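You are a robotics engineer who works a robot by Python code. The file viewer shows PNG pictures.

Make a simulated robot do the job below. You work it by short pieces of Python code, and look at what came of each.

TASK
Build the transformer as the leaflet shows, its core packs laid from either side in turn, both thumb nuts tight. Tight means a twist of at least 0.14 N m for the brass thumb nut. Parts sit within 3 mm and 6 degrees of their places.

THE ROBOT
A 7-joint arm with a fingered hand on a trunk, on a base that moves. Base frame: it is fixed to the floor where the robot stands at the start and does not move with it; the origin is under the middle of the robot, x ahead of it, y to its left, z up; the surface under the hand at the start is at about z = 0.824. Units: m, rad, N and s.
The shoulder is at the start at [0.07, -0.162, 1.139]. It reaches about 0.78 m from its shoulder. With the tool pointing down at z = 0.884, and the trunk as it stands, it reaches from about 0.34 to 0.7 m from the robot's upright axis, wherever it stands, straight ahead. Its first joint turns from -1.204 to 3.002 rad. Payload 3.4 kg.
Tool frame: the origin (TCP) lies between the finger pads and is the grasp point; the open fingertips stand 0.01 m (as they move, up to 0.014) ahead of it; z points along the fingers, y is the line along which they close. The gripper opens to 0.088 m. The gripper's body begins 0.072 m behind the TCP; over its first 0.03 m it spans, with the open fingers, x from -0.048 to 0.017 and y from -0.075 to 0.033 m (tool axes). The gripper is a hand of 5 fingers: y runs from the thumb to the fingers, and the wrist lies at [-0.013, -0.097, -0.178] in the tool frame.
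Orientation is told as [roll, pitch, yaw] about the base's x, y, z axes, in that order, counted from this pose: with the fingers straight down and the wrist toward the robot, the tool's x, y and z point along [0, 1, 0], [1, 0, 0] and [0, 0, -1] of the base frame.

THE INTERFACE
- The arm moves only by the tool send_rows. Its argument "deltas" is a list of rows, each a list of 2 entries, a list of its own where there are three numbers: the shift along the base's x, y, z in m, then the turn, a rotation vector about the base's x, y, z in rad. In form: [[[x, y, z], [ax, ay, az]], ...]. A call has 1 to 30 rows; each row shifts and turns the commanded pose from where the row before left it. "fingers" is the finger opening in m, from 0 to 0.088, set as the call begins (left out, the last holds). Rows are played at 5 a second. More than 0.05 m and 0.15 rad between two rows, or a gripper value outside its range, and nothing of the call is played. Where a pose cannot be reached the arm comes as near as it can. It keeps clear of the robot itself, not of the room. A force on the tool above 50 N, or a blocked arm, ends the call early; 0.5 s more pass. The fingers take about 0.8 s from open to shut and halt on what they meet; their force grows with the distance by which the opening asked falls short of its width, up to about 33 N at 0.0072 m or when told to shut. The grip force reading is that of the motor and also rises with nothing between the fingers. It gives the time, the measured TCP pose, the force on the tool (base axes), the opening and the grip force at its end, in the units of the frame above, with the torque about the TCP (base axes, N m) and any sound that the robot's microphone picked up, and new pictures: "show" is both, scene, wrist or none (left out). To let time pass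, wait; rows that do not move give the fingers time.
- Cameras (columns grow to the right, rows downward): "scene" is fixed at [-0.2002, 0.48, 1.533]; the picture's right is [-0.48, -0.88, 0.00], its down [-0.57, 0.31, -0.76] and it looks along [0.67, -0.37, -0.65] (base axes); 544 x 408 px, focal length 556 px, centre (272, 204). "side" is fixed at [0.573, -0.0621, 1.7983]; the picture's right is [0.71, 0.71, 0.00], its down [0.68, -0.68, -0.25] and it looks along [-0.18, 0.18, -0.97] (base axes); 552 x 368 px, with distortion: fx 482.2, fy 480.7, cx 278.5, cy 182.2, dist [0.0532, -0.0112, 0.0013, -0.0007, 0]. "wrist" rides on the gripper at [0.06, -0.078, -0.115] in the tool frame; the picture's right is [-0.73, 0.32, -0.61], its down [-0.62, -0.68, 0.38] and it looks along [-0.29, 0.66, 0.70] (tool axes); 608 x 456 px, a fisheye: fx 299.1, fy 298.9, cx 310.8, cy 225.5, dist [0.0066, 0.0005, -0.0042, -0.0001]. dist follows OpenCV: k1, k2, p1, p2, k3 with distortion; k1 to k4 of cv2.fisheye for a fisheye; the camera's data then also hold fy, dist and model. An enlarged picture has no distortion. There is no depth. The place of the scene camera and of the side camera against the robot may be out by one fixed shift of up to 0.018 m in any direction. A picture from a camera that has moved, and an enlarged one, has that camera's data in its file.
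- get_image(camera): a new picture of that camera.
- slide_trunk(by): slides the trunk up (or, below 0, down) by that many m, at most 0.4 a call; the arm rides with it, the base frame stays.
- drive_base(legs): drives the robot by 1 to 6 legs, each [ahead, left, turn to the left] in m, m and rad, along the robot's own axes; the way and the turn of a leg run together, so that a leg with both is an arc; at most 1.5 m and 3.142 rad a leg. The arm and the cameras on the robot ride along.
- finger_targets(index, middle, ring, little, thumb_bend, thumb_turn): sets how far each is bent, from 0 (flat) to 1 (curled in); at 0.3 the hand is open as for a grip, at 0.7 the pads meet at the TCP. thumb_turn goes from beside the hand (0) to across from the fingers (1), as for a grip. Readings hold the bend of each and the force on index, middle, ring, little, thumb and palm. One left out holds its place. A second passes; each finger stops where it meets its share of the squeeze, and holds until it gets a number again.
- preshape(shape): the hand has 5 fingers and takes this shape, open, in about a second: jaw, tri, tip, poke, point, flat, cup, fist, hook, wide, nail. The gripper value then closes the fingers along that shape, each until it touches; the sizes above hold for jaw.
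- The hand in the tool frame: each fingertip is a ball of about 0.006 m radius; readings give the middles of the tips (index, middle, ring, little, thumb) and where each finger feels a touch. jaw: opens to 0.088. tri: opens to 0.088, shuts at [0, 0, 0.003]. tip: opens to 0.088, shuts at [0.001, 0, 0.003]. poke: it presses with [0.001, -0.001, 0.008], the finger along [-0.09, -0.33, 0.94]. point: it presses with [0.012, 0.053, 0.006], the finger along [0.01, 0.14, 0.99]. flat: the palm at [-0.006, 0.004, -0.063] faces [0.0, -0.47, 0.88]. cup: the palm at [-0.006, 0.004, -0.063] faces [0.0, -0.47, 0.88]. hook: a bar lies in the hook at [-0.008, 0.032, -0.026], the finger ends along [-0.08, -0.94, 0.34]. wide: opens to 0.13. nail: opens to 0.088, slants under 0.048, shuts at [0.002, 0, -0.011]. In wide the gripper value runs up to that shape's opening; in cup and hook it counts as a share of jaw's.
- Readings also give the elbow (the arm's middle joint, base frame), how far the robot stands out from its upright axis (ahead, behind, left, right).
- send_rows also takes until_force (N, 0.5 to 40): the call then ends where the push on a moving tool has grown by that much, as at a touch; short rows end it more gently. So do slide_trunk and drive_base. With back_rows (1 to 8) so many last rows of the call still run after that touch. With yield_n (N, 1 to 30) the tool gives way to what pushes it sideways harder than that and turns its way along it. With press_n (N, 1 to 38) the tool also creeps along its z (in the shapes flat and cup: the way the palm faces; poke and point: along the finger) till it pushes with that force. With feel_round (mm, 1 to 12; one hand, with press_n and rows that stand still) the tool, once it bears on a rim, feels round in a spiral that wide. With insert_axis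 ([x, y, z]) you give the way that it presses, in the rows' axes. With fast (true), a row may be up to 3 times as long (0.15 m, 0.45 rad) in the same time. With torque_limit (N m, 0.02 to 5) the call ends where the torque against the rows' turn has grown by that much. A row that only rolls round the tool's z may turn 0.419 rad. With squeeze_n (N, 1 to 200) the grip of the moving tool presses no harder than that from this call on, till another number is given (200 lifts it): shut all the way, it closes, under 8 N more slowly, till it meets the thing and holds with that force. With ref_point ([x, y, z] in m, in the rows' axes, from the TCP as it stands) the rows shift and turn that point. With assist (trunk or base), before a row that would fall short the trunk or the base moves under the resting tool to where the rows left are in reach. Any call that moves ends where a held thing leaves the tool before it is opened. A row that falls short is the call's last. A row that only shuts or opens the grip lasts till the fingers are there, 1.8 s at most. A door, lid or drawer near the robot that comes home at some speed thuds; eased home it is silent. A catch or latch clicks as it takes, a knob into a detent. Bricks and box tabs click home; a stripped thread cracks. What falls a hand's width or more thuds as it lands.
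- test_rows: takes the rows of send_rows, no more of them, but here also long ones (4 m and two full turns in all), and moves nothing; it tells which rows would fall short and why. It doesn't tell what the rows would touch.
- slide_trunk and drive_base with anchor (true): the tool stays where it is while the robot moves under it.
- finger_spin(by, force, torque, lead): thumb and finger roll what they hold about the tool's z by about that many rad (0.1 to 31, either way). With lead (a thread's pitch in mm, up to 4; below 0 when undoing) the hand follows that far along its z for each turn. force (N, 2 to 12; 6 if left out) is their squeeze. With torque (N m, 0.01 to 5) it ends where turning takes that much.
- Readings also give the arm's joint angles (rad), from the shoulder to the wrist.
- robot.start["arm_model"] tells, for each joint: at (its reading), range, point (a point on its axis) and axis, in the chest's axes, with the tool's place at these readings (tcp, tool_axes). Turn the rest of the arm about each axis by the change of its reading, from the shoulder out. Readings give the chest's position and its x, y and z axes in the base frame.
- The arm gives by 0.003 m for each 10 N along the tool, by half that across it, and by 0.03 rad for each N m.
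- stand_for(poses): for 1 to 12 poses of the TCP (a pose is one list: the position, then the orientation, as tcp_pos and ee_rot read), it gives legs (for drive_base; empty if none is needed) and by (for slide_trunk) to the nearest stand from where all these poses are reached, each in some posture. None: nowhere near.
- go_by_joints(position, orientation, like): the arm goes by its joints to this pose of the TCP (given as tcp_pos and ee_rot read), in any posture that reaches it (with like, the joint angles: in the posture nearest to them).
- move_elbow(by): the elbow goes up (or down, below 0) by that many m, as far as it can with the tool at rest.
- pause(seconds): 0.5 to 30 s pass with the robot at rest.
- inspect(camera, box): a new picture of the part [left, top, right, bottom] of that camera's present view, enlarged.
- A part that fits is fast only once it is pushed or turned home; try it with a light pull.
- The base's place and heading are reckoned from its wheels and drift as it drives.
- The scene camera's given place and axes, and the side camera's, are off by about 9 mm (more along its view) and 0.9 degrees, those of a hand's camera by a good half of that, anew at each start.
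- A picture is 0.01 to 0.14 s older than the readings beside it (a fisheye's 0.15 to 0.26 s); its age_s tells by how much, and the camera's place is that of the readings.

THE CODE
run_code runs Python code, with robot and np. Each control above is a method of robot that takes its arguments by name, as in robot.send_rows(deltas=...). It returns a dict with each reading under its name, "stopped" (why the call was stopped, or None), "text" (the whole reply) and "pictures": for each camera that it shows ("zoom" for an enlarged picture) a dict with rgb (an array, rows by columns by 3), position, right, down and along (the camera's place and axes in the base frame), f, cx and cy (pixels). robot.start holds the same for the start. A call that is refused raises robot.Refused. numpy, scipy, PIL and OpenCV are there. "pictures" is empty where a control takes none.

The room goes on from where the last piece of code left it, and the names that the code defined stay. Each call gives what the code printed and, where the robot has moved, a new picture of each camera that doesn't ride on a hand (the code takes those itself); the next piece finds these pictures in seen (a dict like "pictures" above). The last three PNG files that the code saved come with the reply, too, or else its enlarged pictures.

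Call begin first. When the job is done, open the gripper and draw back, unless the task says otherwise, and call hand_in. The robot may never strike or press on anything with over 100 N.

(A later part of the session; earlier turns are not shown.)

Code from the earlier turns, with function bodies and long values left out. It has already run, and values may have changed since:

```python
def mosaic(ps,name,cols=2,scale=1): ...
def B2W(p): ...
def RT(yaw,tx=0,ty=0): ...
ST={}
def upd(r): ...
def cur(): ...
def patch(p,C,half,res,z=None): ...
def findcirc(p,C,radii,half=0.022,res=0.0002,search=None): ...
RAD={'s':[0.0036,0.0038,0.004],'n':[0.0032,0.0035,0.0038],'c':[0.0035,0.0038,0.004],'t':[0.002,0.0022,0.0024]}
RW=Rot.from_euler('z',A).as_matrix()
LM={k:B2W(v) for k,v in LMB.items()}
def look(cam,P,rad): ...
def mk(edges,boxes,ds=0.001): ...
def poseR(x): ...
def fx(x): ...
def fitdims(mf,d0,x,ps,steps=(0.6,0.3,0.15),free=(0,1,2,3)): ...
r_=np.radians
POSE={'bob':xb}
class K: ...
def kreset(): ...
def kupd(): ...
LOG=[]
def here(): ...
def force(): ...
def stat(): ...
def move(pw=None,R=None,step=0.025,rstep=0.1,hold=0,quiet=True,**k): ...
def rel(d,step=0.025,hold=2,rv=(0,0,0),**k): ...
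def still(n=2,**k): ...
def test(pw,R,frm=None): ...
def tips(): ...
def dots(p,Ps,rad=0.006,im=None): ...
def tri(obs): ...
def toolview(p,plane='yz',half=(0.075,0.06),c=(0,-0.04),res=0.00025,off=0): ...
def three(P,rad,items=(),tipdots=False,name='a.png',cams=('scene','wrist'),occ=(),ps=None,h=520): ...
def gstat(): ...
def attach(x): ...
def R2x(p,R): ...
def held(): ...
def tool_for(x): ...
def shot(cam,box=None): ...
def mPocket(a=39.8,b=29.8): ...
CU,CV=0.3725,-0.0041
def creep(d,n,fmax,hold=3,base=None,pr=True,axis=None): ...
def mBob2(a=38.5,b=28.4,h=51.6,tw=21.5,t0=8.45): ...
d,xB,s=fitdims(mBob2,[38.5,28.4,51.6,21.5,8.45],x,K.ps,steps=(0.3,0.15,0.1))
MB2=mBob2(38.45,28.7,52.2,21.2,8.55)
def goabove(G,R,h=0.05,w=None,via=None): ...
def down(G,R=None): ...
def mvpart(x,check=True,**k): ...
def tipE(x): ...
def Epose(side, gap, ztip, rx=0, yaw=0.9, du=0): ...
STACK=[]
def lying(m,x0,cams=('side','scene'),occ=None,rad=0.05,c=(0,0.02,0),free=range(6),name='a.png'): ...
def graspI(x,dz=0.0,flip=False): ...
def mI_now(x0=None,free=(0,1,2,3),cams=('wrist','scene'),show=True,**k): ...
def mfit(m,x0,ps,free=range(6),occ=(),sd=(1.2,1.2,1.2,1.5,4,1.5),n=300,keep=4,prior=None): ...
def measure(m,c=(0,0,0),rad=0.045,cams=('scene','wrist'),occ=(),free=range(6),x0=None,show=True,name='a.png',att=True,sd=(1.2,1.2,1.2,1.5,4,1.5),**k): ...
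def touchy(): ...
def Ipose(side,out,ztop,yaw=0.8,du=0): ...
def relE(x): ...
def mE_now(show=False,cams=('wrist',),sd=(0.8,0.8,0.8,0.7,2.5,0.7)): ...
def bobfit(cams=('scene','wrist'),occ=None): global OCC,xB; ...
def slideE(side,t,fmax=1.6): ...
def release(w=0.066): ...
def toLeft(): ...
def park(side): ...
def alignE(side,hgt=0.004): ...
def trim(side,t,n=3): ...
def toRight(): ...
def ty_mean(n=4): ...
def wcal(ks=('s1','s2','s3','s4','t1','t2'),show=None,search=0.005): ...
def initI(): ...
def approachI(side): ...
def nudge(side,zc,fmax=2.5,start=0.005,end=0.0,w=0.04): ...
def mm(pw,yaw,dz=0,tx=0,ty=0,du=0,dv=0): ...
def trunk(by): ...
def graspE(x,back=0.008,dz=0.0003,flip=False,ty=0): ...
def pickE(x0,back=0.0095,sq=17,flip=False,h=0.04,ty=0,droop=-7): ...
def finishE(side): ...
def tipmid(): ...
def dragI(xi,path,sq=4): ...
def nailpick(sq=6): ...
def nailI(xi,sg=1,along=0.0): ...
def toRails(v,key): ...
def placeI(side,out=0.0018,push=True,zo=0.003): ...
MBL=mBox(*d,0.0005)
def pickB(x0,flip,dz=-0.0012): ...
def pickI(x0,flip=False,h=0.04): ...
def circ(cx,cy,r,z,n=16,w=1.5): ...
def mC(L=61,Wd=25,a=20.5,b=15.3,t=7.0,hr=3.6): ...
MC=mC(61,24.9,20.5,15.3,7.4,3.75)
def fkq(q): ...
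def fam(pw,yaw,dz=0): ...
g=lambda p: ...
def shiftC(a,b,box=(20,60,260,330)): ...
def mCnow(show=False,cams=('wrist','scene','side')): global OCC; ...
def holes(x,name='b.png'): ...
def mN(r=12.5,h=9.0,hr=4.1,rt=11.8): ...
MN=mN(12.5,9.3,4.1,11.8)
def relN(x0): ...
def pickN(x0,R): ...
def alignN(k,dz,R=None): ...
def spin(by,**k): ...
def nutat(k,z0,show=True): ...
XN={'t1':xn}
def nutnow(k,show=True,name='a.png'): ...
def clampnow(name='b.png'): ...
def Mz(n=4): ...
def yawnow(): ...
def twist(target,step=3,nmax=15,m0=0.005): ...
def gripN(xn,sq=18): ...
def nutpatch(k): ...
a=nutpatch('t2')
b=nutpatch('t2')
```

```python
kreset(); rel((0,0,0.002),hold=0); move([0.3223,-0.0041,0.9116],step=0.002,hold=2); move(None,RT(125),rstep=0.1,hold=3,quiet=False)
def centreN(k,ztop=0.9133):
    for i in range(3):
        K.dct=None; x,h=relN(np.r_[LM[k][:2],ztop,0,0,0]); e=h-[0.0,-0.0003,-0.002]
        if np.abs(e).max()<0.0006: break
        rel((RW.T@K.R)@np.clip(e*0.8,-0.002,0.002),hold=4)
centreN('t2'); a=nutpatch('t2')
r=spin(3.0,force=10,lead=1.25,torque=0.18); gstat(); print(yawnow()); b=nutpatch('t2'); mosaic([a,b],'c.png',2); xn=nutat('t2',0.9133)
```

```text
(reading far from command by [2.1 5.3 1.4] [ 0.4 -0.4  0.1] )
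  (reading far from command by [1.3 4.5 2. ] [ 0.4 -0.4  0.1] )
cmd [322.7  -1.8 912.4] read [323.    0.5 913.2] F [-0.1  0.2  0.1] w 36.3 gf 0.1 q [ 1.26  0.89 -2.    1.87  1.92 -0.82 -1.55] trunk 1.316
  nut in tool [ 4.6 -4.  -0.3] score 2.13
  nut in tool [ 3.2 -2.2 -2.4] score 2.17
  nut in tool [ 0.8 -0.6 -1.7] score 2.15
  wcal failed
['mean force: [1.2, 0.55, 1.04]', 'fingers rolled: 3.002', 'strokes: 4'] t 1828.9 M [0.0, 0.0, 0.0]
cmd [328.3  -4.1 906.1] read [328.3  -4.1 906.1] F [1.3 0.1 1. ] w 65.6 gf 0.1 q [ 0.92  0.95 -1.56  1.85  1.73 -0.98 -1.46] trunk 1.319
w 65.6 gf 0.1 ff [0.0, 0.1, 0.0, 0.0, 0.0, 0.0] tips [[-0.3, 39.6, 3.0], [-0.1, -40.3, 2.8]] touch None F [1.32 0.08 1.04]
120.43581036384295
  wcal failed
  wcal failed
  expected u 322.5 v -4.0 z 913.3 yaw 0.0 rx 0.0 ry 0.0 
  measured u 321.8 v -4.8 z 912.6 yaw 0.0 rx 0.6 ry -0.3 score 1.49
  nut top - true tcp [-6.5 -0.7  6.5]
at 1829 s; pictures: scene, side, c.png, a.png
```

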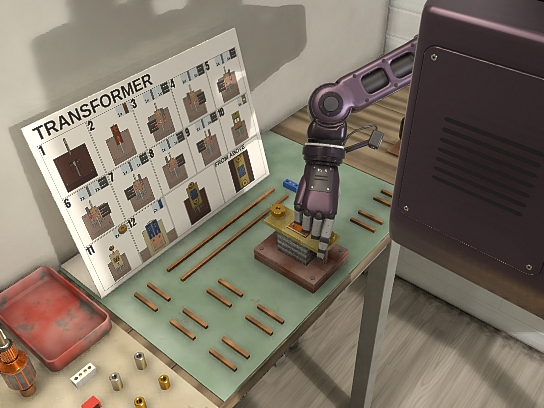

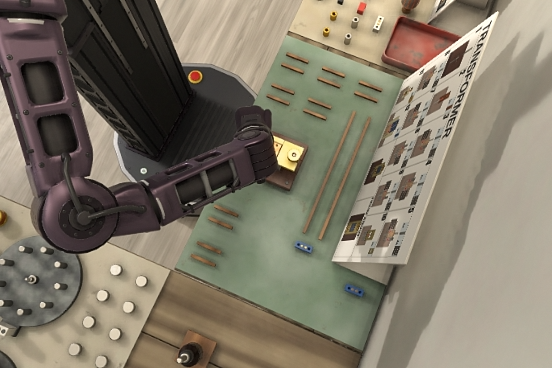

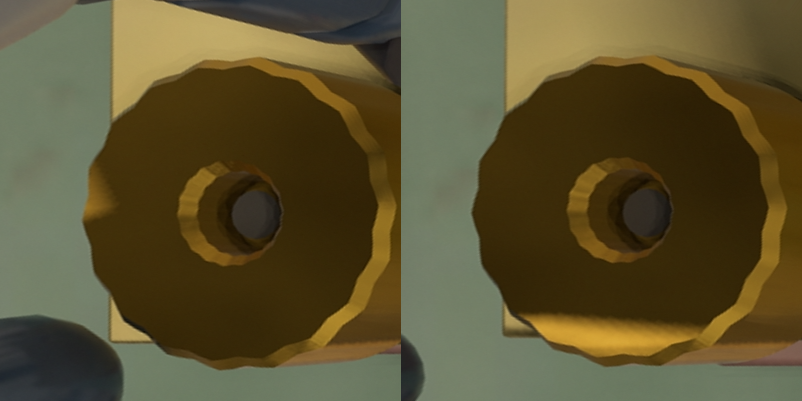

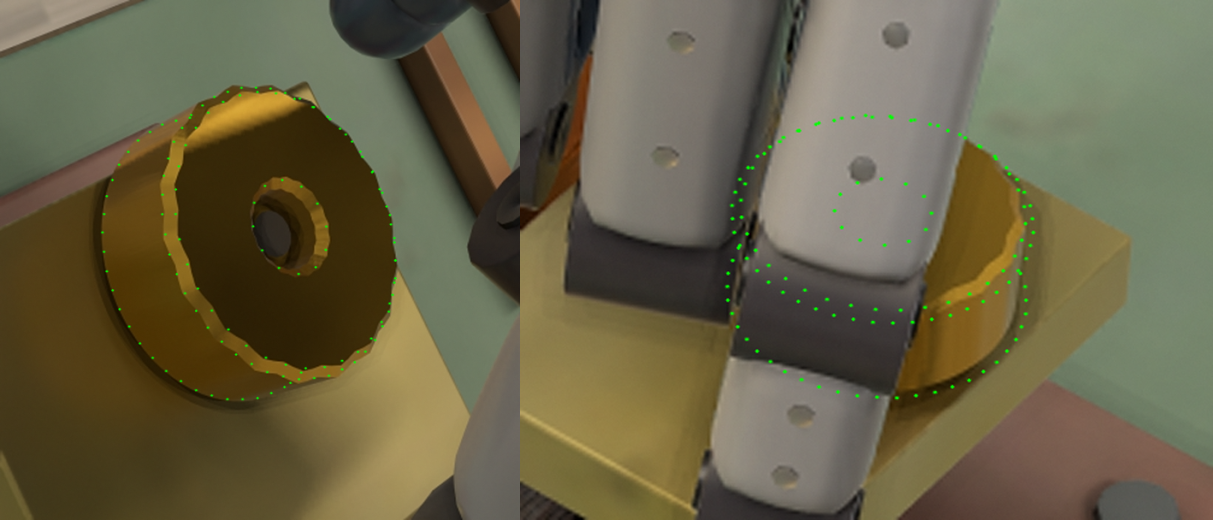

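```python
print(LOG[-1][-300:])
rel((0,0,0.06),step=0.01,hold=1); move((0.38,0.07,0.975),RT(90)); move((0.42,0.09,0.98),RT(35)); move((0.45,-0.02,0.985),RT(20)); move((0.43,-0.13,0.95),RT(10),hold=3,quiet=False); wcal(ks=('s1','s2','s3','s4'))
x=clampnow()
for k in ('t1','t2'):
    XN[k]=measure(MN,(0,0,-0.006),0.022,x0=[LM[k][0],LM[k][1],0.9133,0,0,0],cams=('side','scene'),free=(0,1,2,4,5),sd=(0.3,0.3,0.7,1,1,1),att=False,show=False)
ps=[look(c,np.array([CU,CV,0.885]),0.062) for c in ('side','scene','wrist')]; mosaic(ps,'a.png',3)
```

```text
1963]
trunk travel left (down, up): [-0.805, 0.135]
robot x, y, heading: [-0.0445, 0.1373, 0.353]
stands out: [0.436, 0.261, 0.261, 0.463]
chest position: [-0.0378, 0.1296, 1.3192]
chest axes: [[0.94, 0.3411, -0.0005], [-0.3411, 0.94, 0.0018], [0.0011, -0.0015, 1.0]]
fingers rolled: 3.002
strokes: 4
cmd [ 430.1 -129.6  950. ] read [ 430.4 -127.8  950. ] F [-0.2  0.2 -0. ] w 65.6 gf 0.0 q [ 0.6   1.25 -1.16  2.04  0.55 -0.77  0.9 ] trunk 1.319
  wcal ['s2', 's4'] res [0.05 0.09] true-cmd [-1.4 -1.   0.6] [-0.02  0.07  0.08]
  expected u 372.5 v -4.3 z 898.3 yaw -0.3 rx -0.7 ry -0.0 
  measured u 373.1 v -4.0 z 898.3 yaw -0.5 rx -0.5 ry -0.0 score 2.41
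  expected u 422.7 v -4.0 z 913.3 yaw 0.0 rx 0.0 ry 0.0 
  measured u 422.7 v -4.0 z 913.4 yaw 0.0 rx -0.2 ry -0.1 score 2.01
  expected u 322.5 v -4.0 z 913.3 yaw 0.0 rx 0.0 ry 0.0 
  measured u 322.6 v -3.9 z 913.4 yaw 0.0 rx -0.4 ry 0.1 score 1.99
at 1838 s; pictures: scene, side, b.png, a.png
```

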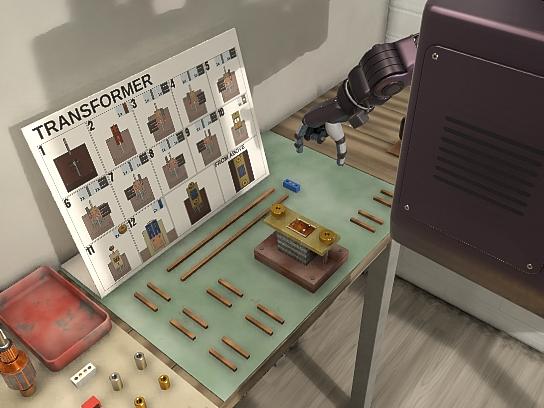

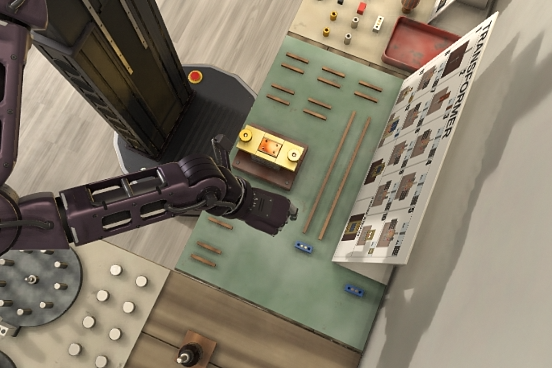

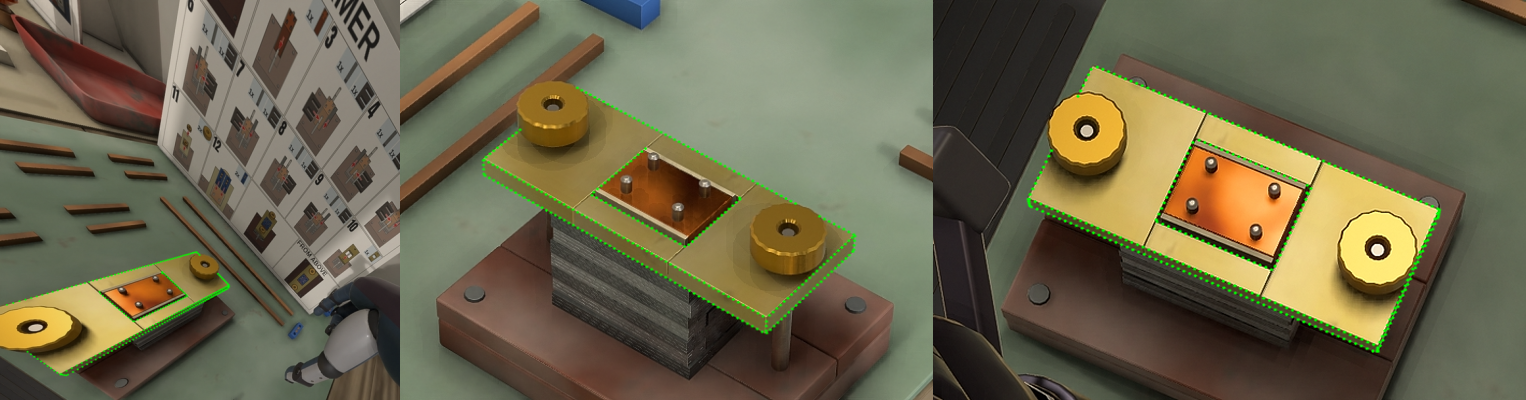

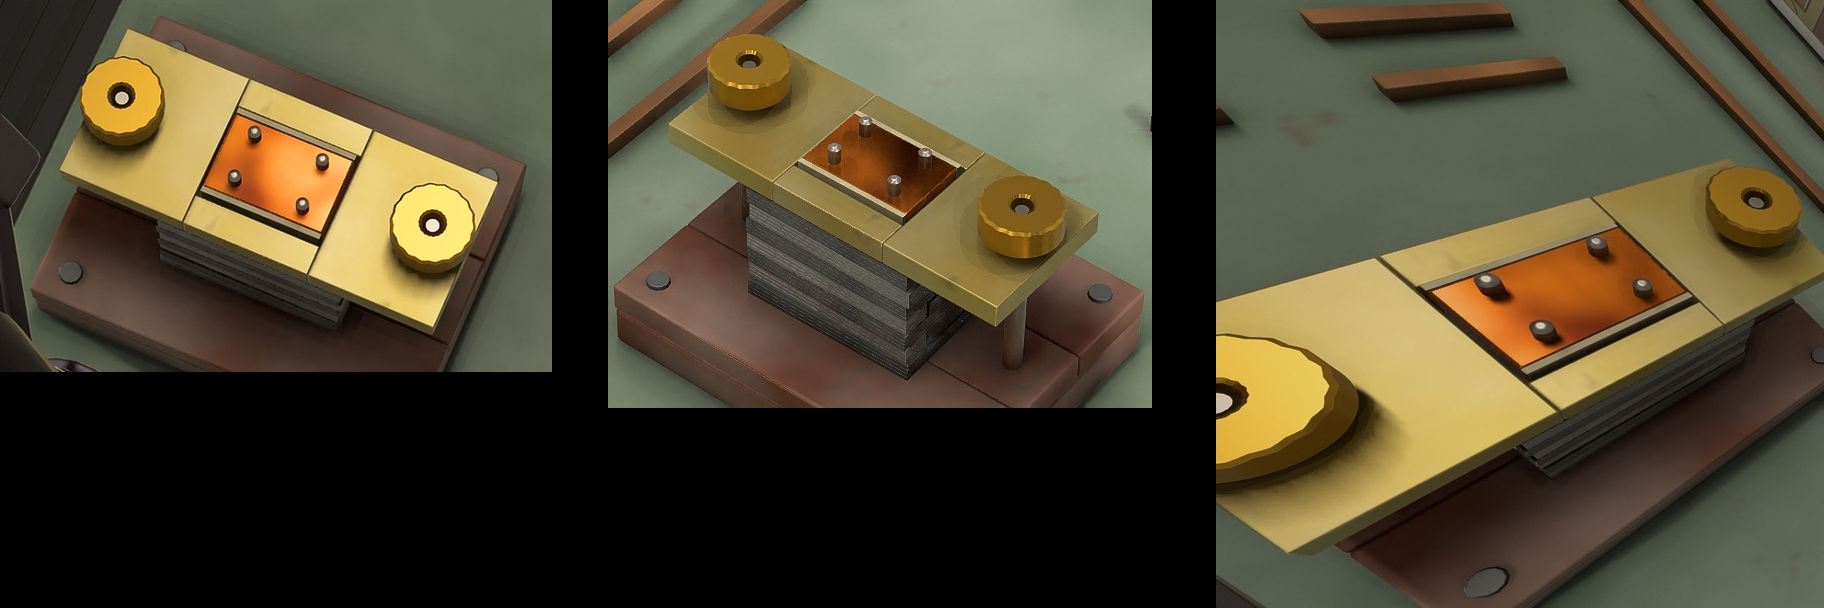

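```python
NUTON=['t1','t2']; xC=x; OCC=[(MB2,xB),(MC,xC),(MN,XN['t1']),(MN,XN['t2'])]+STACK
move((0.45,-0.02,0.98),RT(20)); move((0.43,0.07,0.975),RT(35)); move((0.42,0.05,0.97),RT(100)); upd(robot.preshape(shape='tri')); still(4,fingers=0.038)
G=np.r_[LM['t1'][:2],0.9114]; goabove(G,RT(100),0.035); down(G); centreN('t1'); gstat(); print((np.array(ST['fingertips'])[:2]*1e3).round(1))
a=nutpatch('t1'); m0,F=Mz(8); print('zero',m0,F)
still(7,fingers=0.0,squeeze_n=20); gstat(); print(Mz(6)); stat(); print((np.array(ST['fingertips'])[:2]*1e3).round(1))
three(G,0.03,[(MN,XN['t1'])])
```

```text
cmd [422.6  -4.1 911.3] read [421.4  -4.4 910.9] F [ 0.4  0.1 -0.3] w 37.4 gf 0.1 q [ 0.95  0.85 -1.46  1.57  1.82 -0.95 -1.31] trunk 1.317
  nut in tool [-0.4 -0.3 -2.4] score 1.85
w 37.4 gf 0.1 ff [0.2, 0.0, 0.0, 0.0, 0.1, 0.0] tips [[6.7, 24.4, 3.1], [0.2, -25.6, 2.8]] touch None F [ 0.42  0.14 -0.26]
[[ 6.7 24.4  3.1]
 [-8.2 25.1  4. ]]
  wcal ['s2', 's4'] res [0.12 0.12] true-cmd [-0.9  0.2 -0.3] [ 0.01  0.07 -0.17]
zero -0.0024999999999999996 [0.1033 0.3354 0.075 ]
w 17.0 gf 18.0 ff [6.6, 6.5, 0.0, 0.0, 15.7, 0.0] tips [[8.4, 12.7, 2.4], [-0.2, -15.0, 1.6]] touch [[0.0067, 0.0099, 0.003], [-0.0052, 0.011, 0.0028], None, None, [-0.0008, -0.0112, 0.002]] F [ 0.25 -0.47  0.04]
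(0.0, array([ 0.1178, -1.4937,  0.05  ]))
cmd [422.5  -4.1 911.3] read [422.7  -5.2 910.8] F [-0.  -1.1  0.4] w 15.8 gf 20.6 q [ 0.95  0.85 -1.46  1.57  1.82 -0.95 -1.31] trunk 1.318
[[ 7.5 13.1  3.1]
 [-7.7 13.8  2.5]]
at 1859 s; pictures: scene, side, a.png
```

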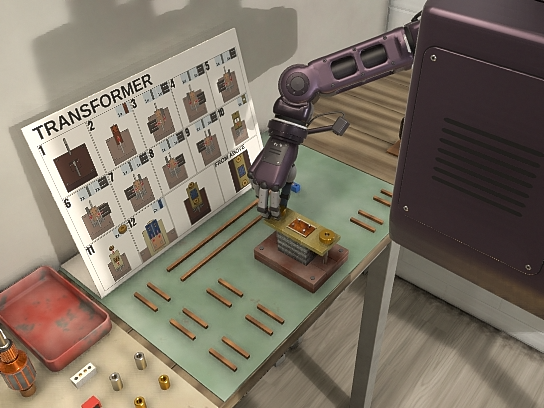

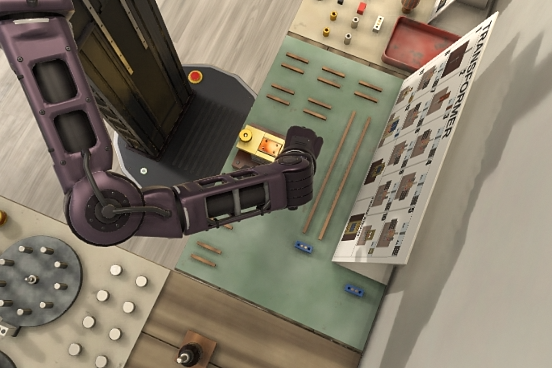

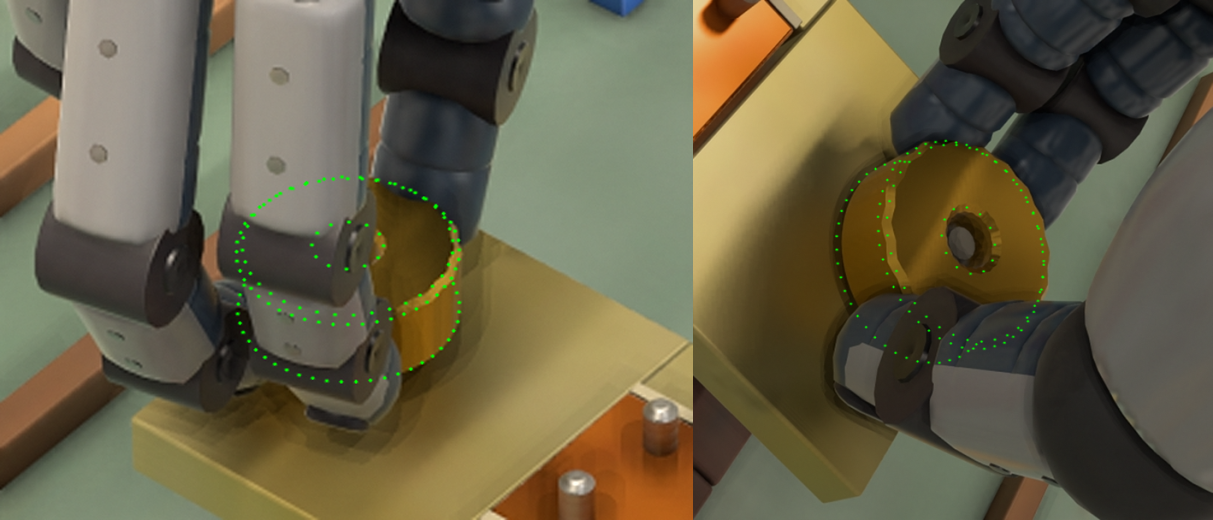

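```python
def twist(target,step=2.5,nmax=15,m0=0.0,n=4,fmax=6):
    out=[]
    for i in range(nmax):
        rel((0,0,0),rv=(0,0,-r_(step)),hold=1,free=False); m,F=Mz(n); m-=m0; T=np.array(ST['fingertips'])[[0,1,4]]
        print(f'  yaw {yawnow():.1f} Mz {m:.3f} F',F.round(1),'ff',[ST['finger forces'][j] for j in(0,1,4)],'tip x',(T[:,0]*1e3).round(1),'w',round(ST['grip_width']*1e3,1),'drift',((B2W(cur()[0])-here())*1e3).round(1))
        out.append(m)
        if m>target or ST['stopped'] or np.linalg.norm(F)>fmax: break
    return out
o=twist(0.18,nmax=14); b=nutpatch('t1'); mosaic([a,b],'a.png',2)
```

```text
yaw 97.5 Mz 0.055 F [-1.7 -1.7 -0.1] ff [10.3, 9.6, 18.5] tip x [ 7.5 -7.1 -0.2] w 15.9 drift [ 0.1 -1.  -0.4]
  yaw 95.0 Mz 0.068 F [-2.8 -2.2 -0.2] ff [10.4, 9.7, 18.8] tip x [ 7.5 -7.1 -1.4] w 15.4 drift [ 0.  -1.1 -0.4]
  yaw 92.5 Mz 0.080 F [-1.1 -1.9 -0.2] ff [11.2, 9.5, 19.3] tip x [ 7.5 -7.  -1.4] w 15.9 drift [-0.1 -1.2 -0.5]
  yaw 90.0 Mz 0.180 F [-2.9 -0.7 -0.2] ff [12.1, 8.2, 18.4] tip x [ 7.5 -7.8  0.3] w 15.7 drift [-0.1 -1.3 -0.5]
  yaw 87.5 Mz 0.193 F [-1.3 -1.7  0.2] ff [11.4, 7.2, 18.1] tip x [ 7.3 -8.5  1.2] w 15.2 drift [-1.   0.2 -0.5]
  wcal ['s2', 's4'] res [0.23 0.27] true-cmd [-0.3 -1.  -0.7] [-0.02 -0.07  0.35]
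at 1869 s; pictures: scene, side, a.png
```

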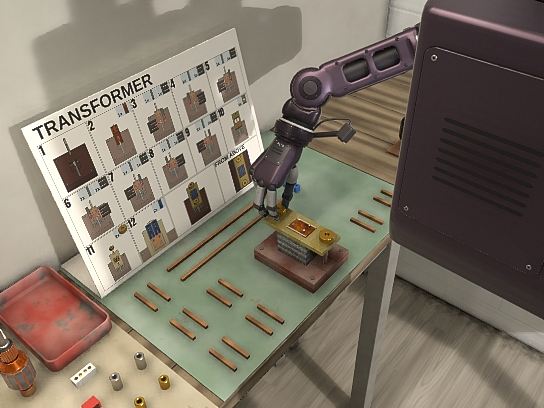

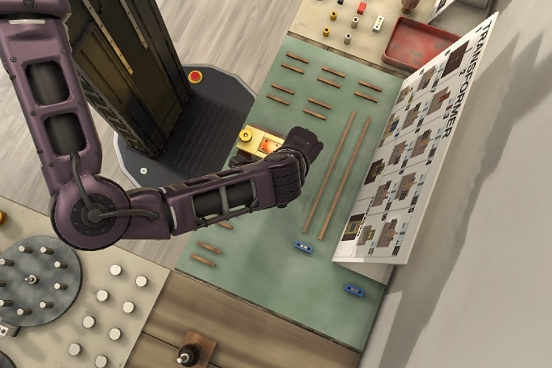

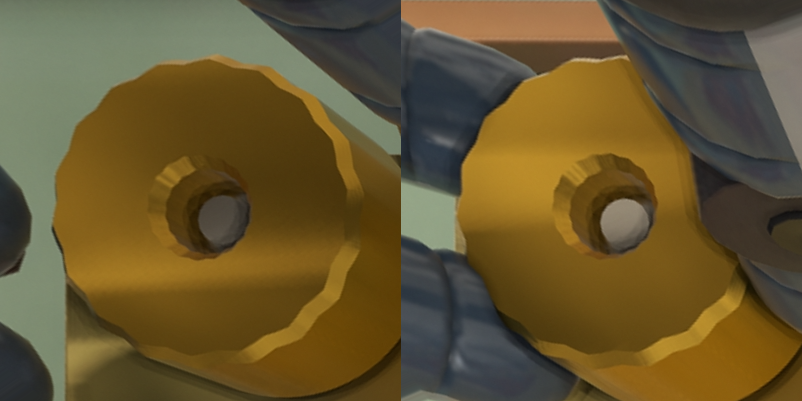

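```python
print(Mz(10)); o=twist(0.205,step=1.5,nmax=4,n=6); print(Mz(10)); b2=nutpatch('t1')
still(5,fingers=0.038); print(Mz(6)); gstat(); c=nutpatch('t1'); mosaic([a,b,b2,c],'a.png',4); stat()
```

```text
(0.20500000000000002, array([-1.1317, -1.3415,  0.17  ]))
  yaw 86.0 Mz 0.213 F [-3.6 -0.3 -0. ] ff [15.5, 8.5, 17.8] tip x [ 6.6 -8.1  0.2] w 15.1 drift [-1.4  0.3 -0.4]
(0.19, array([-3.0781,  0.4431,  0.01  ]))
  wcal ['s2', 's4'] res [0.12 0.16] true-cmd [-0.5 -0.9 -0.4] [-0.02 -0.03  0.2 ]
(-0.001666666666666667, array([-0.2924, -0.1547,  0.2   ]))
w 37.4 gf 0.1 ff [0.0, 0.0, 0.0, 0.0, 0.0, 0.0] tips [[6.9, 24.9, 4.4], [0.6, -26.2, 3.4]] touch None F [-0.51 -0.37  0.29]
  wcal ['s2', 's4'] res [0.01 0.04] true-cmd [ 0.2 -0.8 -0.3] [-0.01 -0.02  0.05]
cmd [422.4  -4.1 911.2] read [421.7  -3.7 911.1] F [-0.5 -0.4  0.3] w 37.4 gf 0.1 q [ 0.93  0.91 -1.47  1.68  1.7  -0.78 -1.02] trunk 1.317
at 1881 s; pictures: scene, side, a.png
```

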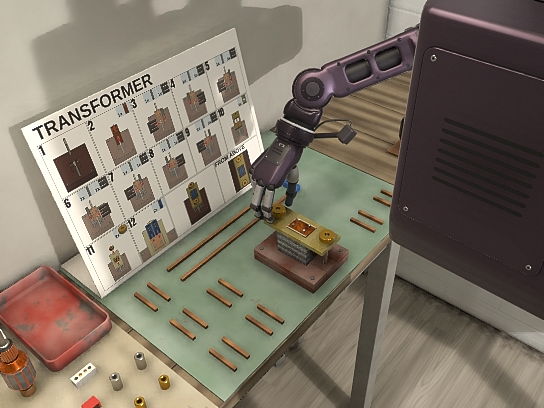

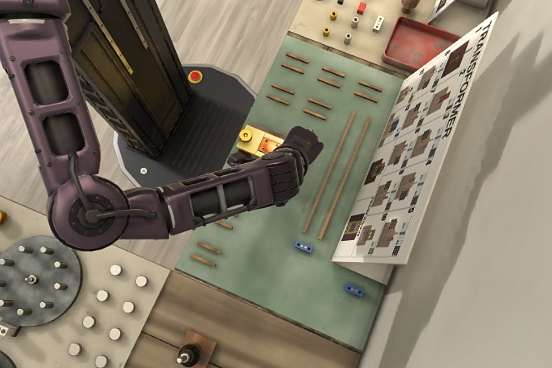

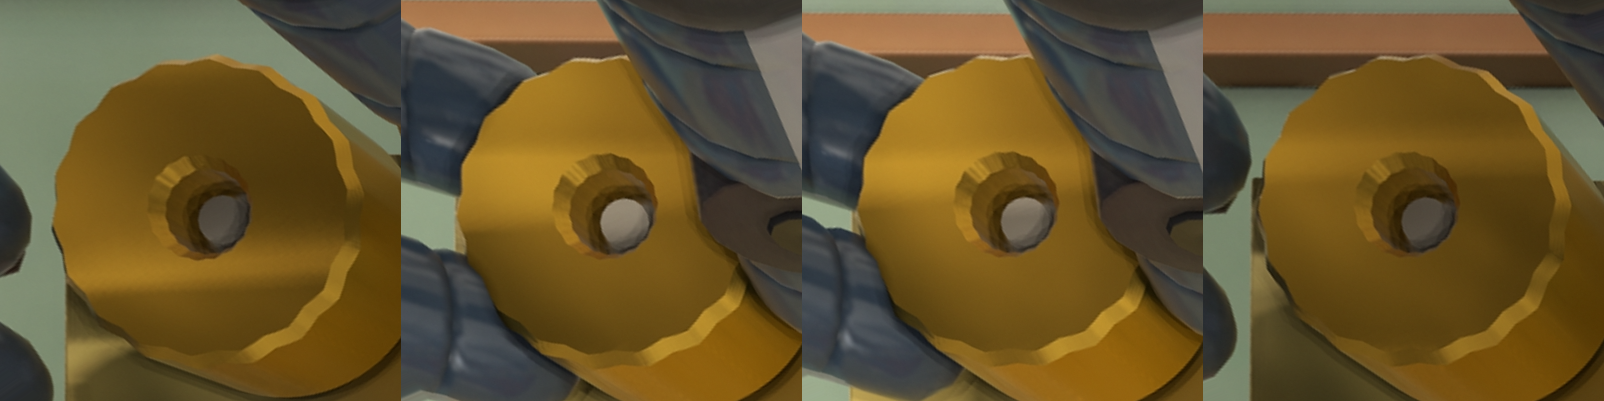

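```python
rel((0,0,0.035),step=0.01,hold=0); G=np.r_[LM['t2'][:2],0.9114]; goabove(G,RT(108),0.035); down(G); centreN('t2'); gstat()
a=nutpatch('t2'); m0,F=Mz(8); print('zero',m0,F)
still(7,fingers=0.0,squeeze_n=20); gstat(); print(Mz(6)); stat()
o=twist(0.18,nmax=10); b=nutpatch('t2'); mosaic([a,b],'a.png',2)
```

```text
cmd [322.5  -3.9 911.4] read [321.7  -3.3 911.8] F [-0.   0.2  0. ] w 37.4 gf 0.1 q [ 0.86  1.01 -1.52  1.93  1.66 -0.87 -1.24] trunk 1.32
  nut in tool [ 0.1 -1.2 -2.5] score 1.84
  nut in tool [ 0.2  0.4 -3. ] score 1.83
  nut in tool [-0.4 -0.6 -1.9] score 1.84
w 37.4 gf 0.0 ff [0.0, 0.0, 0.1, 0.0, 0.0, 0.0] tips [[6.9, 24.9, 4.4], [0.6, -26.2, 3.4]] touch None F [0.07 0.1  0.05]
  wcal ['s2', 's3', 's4'] res [0.11 0.28 0.3 ] true-cmd [-0.8  0.3 -0.7] [ 0.06 -0.   -0.16]
zero 0.0025000000000000005 [-0.2678 -0.1375 -0.0375]
w 14.2 gf 19.7 ff [10.5, 11.5, 0.0, 0.1, 19.1, 0.0] tips [[8.2, 11.5, 2.6], [-0.1, -15.9, 2.4]] touch [[0.0055, 0.01, 0.0032], [-0.0046, 0.0116, 0.0028], None, None, [-0.0003, -0.0117, 0.0019]] F [-0.18  0.22 -0.11]
(-0.0033333333333333335, array([-0.3321, -0.2109, -0.2333]))
cmd [322.2  -4.1 912.5] read [321.8  -3.4 912.2] F [-0.2  0.2 -0.1] w 14.2 gf 19.8 q [ 0.86  1.02 -1.52  1.93  1.66 -0.87 -1.24] trunk 1.32
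  yaw 105.5 Mz 0.008 F [ 0.7  0.4 -0.5] ff [9.8, 10.3, 18.7] tip x [ 9.1 -5.9 -0.1] w 12.9 drift [ 0.1  0.3 -0.8]
  yaw 103.0 Mz 0.148 F [-1.2  1.  -0.1] ff [15.5, 11.8, 20.4] tip x [ 7.4 -5.5 -0.1] w 13.4 drift [-1.1  0.1 -0. ]
  yaw 100.5 Mz 0.188 F [-0.7  0.7  0.2] ff [15.1, 11.6, 20.4] tip x [ 7.4 -5.5 -0.1] w 13.5 drift [-1.2  0.2 -0. ]
  wcal ['s2', 's3', 's4'] res [0.27 0.23 0.34] true-cmd [-0.9  0.3 -0.6] [ 0.01 -0.11  0.11]
at 1902 s; pictures: scene, side, a.png
```

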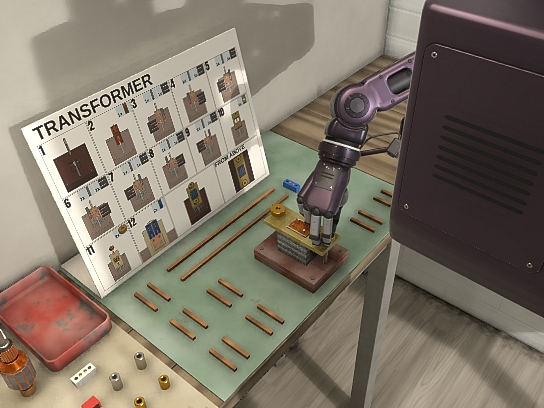

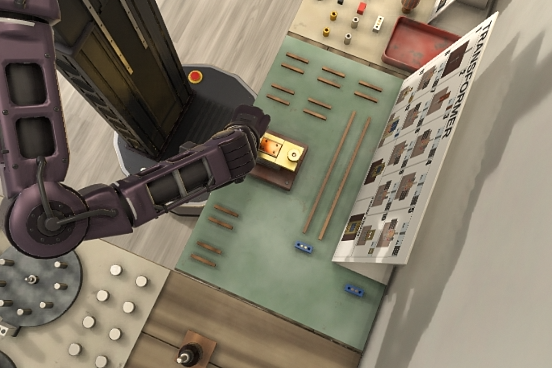

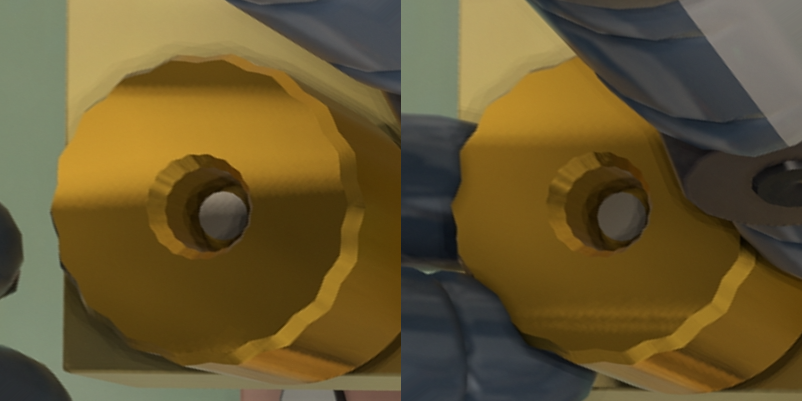

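```python
print(Mz(10)); o=twist(0.205,step=1.5,nmax=4,n=6); print(Mz(10)); b2=nutpatch('t2')
still(5,fingers=0.038); print(Mz(6)); gstat(); c=nutpatch('t2'); mosaic([a,b,b2,c],'a.png',4); stat(); KN={'t2':c}
```

```text
(0.181, array([-0.4209,  0.4636,  0.1   ]))
  yaw 99.0 Mz 0.200 F [-2.4  0.6  0.1] ff [14.8, 11.3, 19.2] tip x [ 6.9 -6.2  0.5] w 13.4 drift [ 0.8 -0.4 -1. ]
  yaw 97.5 Mz 0.215 F [-2.7  0.7 -0.2] ff [15.3, 11.7, 19.0] tip x [ 6.9 -5.7  0.5] w 13.4 drift [ 0.8 -0.7 -1. ]
(0.186, array([-2.6479,  0.5014, -0.22  ]))
  wcal ['s2', 's3', 's4'] res [0.27 0.23 0.34] true-cmd [ 0.2 -0.  -0.6] [ 0.05 -0.09  0.13]
(-0.013333333333333334, array([ 0.0485, -0.1976, -0.15  ]))
w 38.3 gf 0.1 ff [0.0, 0.0, 0.0, 0.0, 0.0, 0.0] tips [[7.0, 24.8, 3.0], [0.0, -25.7, 1.9]] touch None F [-0.4   0.32 -0.1 ]
  wcal ['s2', 's3', 's4'] res [0.18 0.27 0.34] true-cmd [-0.6  0.1 -0.4] [ 0.07 -0.05 -0.05]
cmd [322.4  -4.1 912.6] read [322.6  -4.2 912.8] F [-0.4  0.3 -0.1] w 38.3 gf 0.1 q [ 0.82  1.06 -1.51  1.98  1.57 -0.76 -1.05] trunk 1.32
at 1919 s; pictures: scene, side, a.png
```

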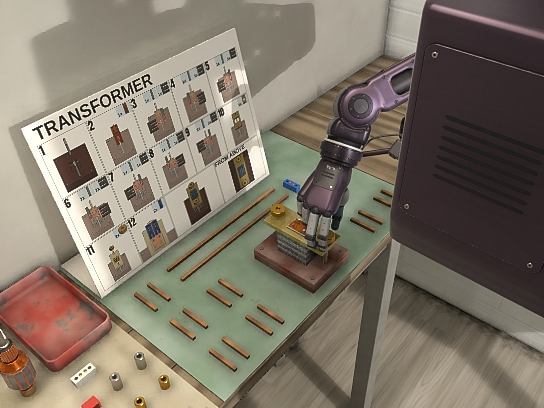

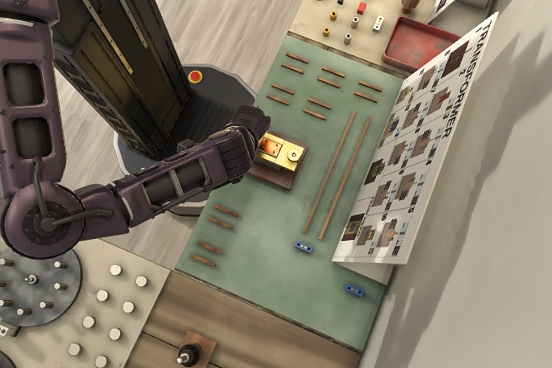

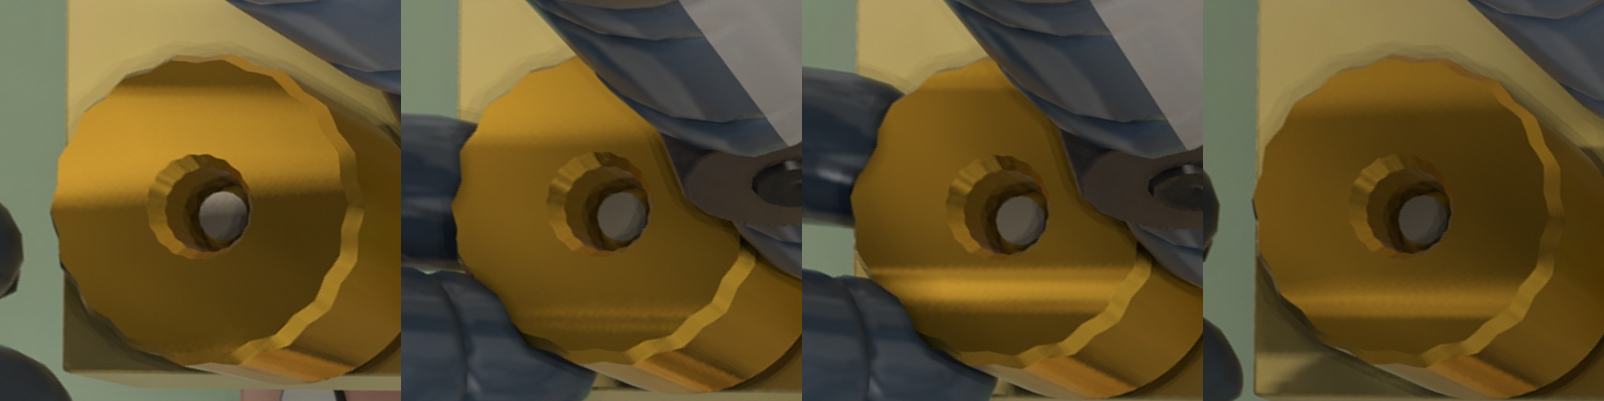

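```python
rel((0,0,0.06),step=0.012,hold=0); move((0.38,0.07,0.975),RT(90)); move((0.42,0.09,0.98),RT(35)); move((0.45,-0.02,0.985),RT(20)); upd(robot.preshape(shape='tip')); move((0.44,-0.11,0.95),RT(10),hold=3,quiet=False,fingers=0.045); wcal(ks=('s1','s2','s3','s4'))
def mPins(a=11,b=7.5,h=6.5,r=2.0,rt=1.2,ch=0.8):
    e=[];bx=[]
    for sx in(-1,1):
        for sy in(-1,1):
            cx,cy=sx*a,sy*b; e+=circ(cx,cy,rt,h,8,1.0)+circ(cx,cy,r,h-ch,10,1.0)+circ(cx,cy,r,0,10,1.0); q=r*0.69
            bx+=[[(cx-q,cy-q,0),(cx+q,cy+q,h-ch-0.1)],[(cx-r*0.93,cy-r*0.33,0),(cx+r*0.93,cy+r*0.33,h-ch-0.1)],[(cx-r*0.33,cy-r*0.93,0),(cx+r*0.33,cy+r*0.93,h-ch-0.1)]]
    return mk(e,bx,0.0004)
ps=[look(c,np.array([CU,CV,0.902]),0.022) for c in ('side','scene','wrist')]
x0=xB.copy(); d,x,s=fitdims(mPins,[11,7.5,6.5,2.0,1.2,0.8],x0,ps,steps=(0.3,0.15,0.1)); print(d,fx(x),s,fx(xB)); three(None,0,[(mPins(*d),x)],ps=ps)
xP=x; dP=d
POSE['B1']=measure(MBL,(0,0,-0.005),0.025,x0=[0.508,-0.148,0.8372,0,0,0],cams=('side','scene'),free=(0,1,2,3),att=False,sd=(0.8,0.8,0.5,1.5,1,1),name='b.png')
POSE['B2']=measure(MBL,(0,0,-0.005),0.025,x0=[0.6278,-0.1856,0.8372,0.045,0,0],cams=('side',),free=(0,1,3),att=False,sd=(0.8,0.8,0.5,1.5,1,1),name='c.png')
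```

```text
cmd [ 439.8 -110.1  949.9] read [ 438.3 -110.9  949. ] F [ 0.2 -0.4 -0.2] w 44.3 gf 0.1 q [ 0.62  1.19 -1.16  2.05  0.53 -0.83  0.93] trunk 1.317
  wcal ['s2', 's4'] res [0.07 0.07] true-cmd [-0.8  0.   0. ] [ 0.    0.04 -0.07]
[10.65  7.5   6.3   2.    0.95  1.05] u 372.9 v -3.8 z 900.1 yaw -0.4 rx -0.3 ry -0.1 1.8137900319704483 u 372.6 v -3.8 z 900.2 yaw 0.3 rx -0.3 ry -0.1
  expected u 508.0 v -148.0 z 837.2 yaw 0.0 rx 0.0 ry 0.0 
  measured u 506.2 v -147.3 z 837.3 yaw 0.7 rx 0.0 ry 0.0 score 1.71
  expected u 627.8 v -185.6 z 837.2 yaw 2.6 rx 0.0 ry 0.0 
  measured u 627.2 v -185.5 z 837.2 yaw 2.6 rx 0.0 ry 0.0 score 1.74
at 1928 s; pictures: scene, side, a.png, b.png, c.png
```

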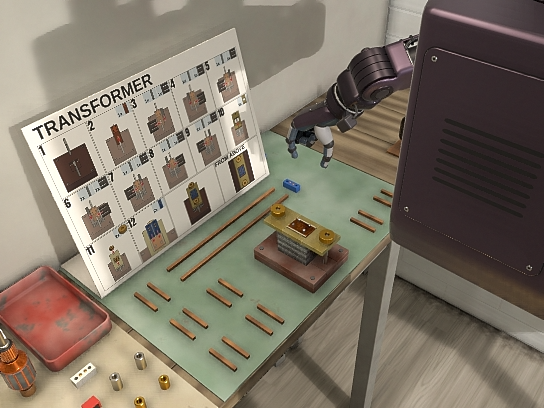

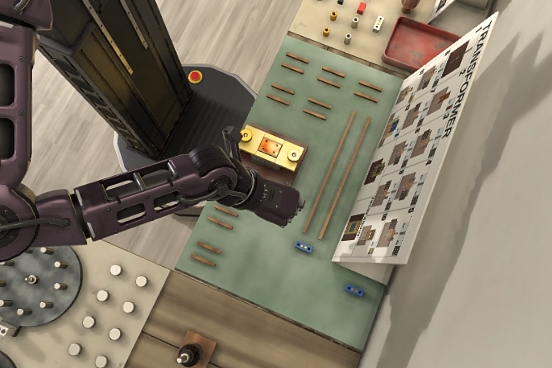

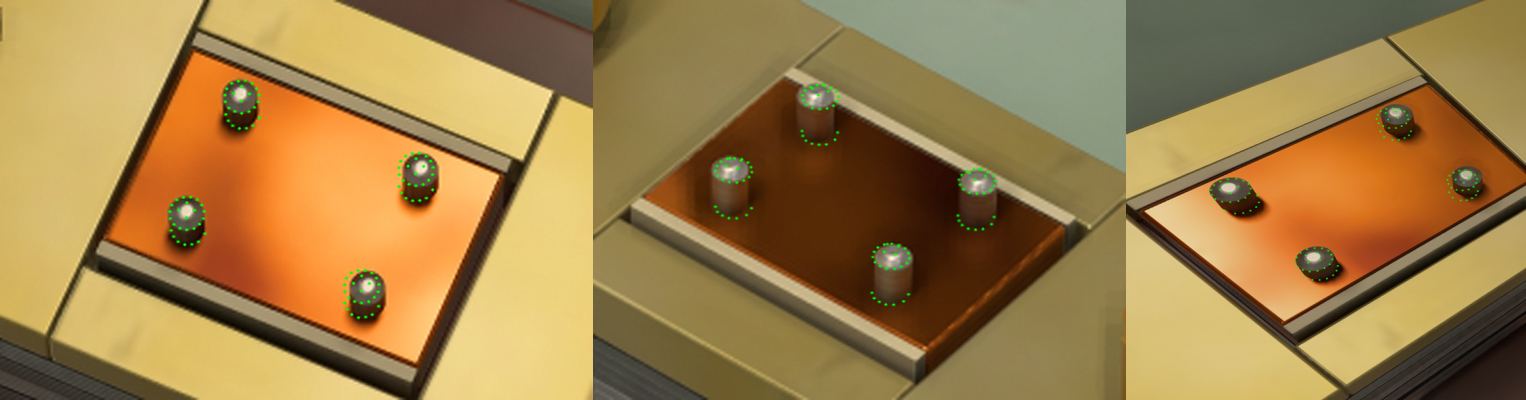

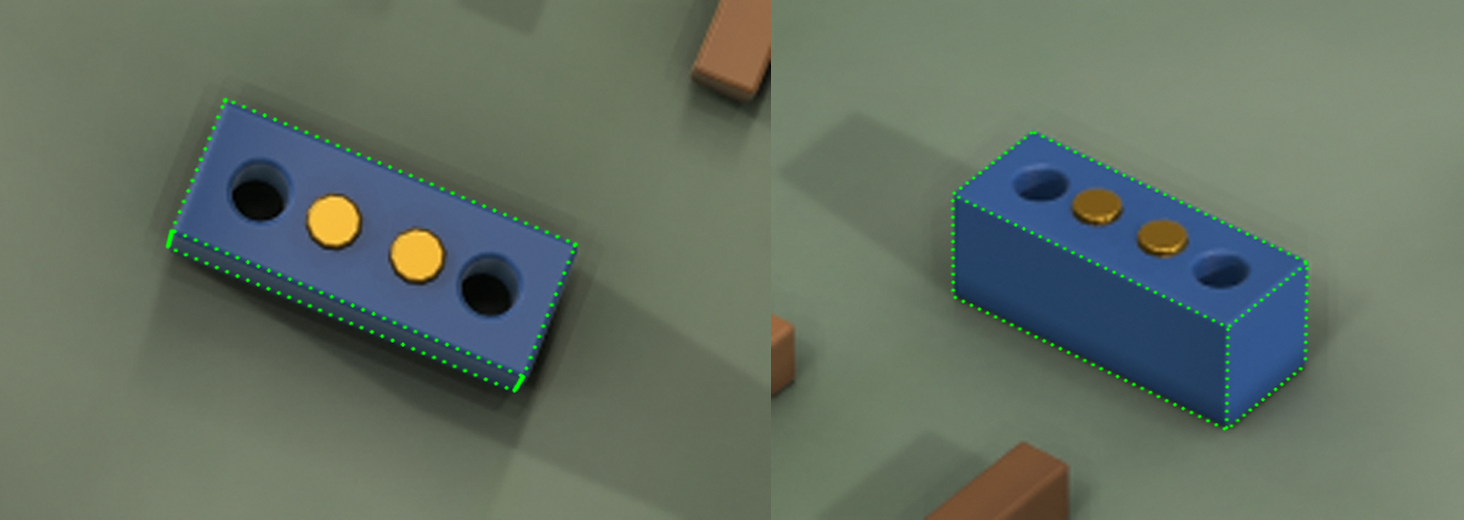

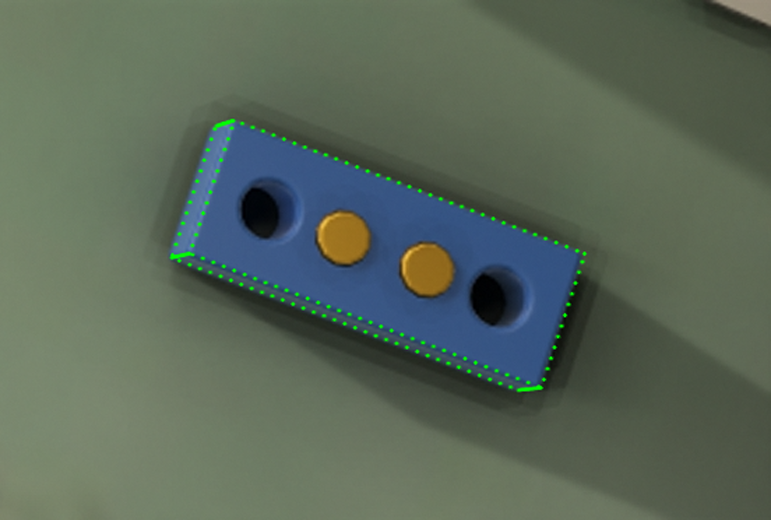

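```python
MP=mPins(11,7.5,6.4,2.0,1.0,1.0); x,s=mfit(MP,np.r_[xP[:4],0,0],ps,free=(0,1,2,3),sd=(0.3,0.3,0.2,0.7,1,1)); print(fx(x),s); xP=x; three(None,0,[(MP,x)],ps=ps,name='b.png')
print([(dz,mm((CU,-0.0113,0.912),0,dz),mm((CU,0.004,0.93),0,dz),mm((0.506,-0.147,0.836),0,dz),mm((0.627,-0.1855,0.836),3,dz)) for dz in(-0.1,-0.07,-0.04,0,0.03,0.06)])
def Btarget(side,dz=0): return np.r_[xP[:3]+poseR(xP)@[0,side*0.0075,0.0128+dz],xP[3],0,0]
x=pickB(POSE['B1'],False)
```

```text
u 373.2 v -3.7 z 900.0 yaw -0.1 rx 0.0 ry 0.0 2.3920445776315447
[(-0.1, 0.01, -0.02, 0.72, 0.89), (-0.07, 0.08, 0.04, 0.77, 0.84), (-0.04, 0.14, 0.1, 0.82, 0.68), (0, 0.18, 0.12, 0.9, -9), (0.03, 0.21, 0.15, 0.95, -9), (0.06, 0.27, 0.19, 1.02, -9)]
cmd [ 506.9 -147.2  836.1] read [ 508.3 -146.1  836.6] F [0.1 0.  0. ] w 44.6 gf 0.2 q [ 0.59  0.88 -1.17  1.42  0.47 -0.6   0.89] trunk 1.318
  expected u 506.2 v -147.3 z 837.3 yaw 0.7 rx 0.0 ry 0.0 
  measured u 505.7 v -147.2 z 837.3 yaw 0.6 rx 0.0 ry 0.0 score 1.6
w 29.3 gf 7.8 ff [7.8, 0.1, 0.0, 0.0, 7.9, 0.0] tips [[0.6, 19.2, 3.6], [-0.8, -22.2, 2.3]] touch [[0.0004, 0.0159, 0.0033], None, None, None, [0.0, -0.0184, 0.002]] F [ 0.11 -0.02  0.1 ]
w 29.3 gf 8.0 ff [7.7, 0.0, 0.1, 0.0, 7.8, 0.0] tips [[0.6, 19.2, 3.6], [-0.8, -22.2, 2.3]] touch [[0.0004, 0.0155, 0.0027], None, None, None, [-0.0006, -0.0182, 0.0024]] F [ 0.17  0.16 -0.14]
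  expected u 505.8 v -147.3 z 855.3 yaw 0.6 rx 0.0 ry 0.0 
  measured u 506.0 v -147.3 z 856.2 yaw 0.5 rx -0.6 ry -1.2 score 1.54
[-0.0001 -0.0009 -0.0021]
at 1940 s; pictures: scene, side, b.png, a.png
```

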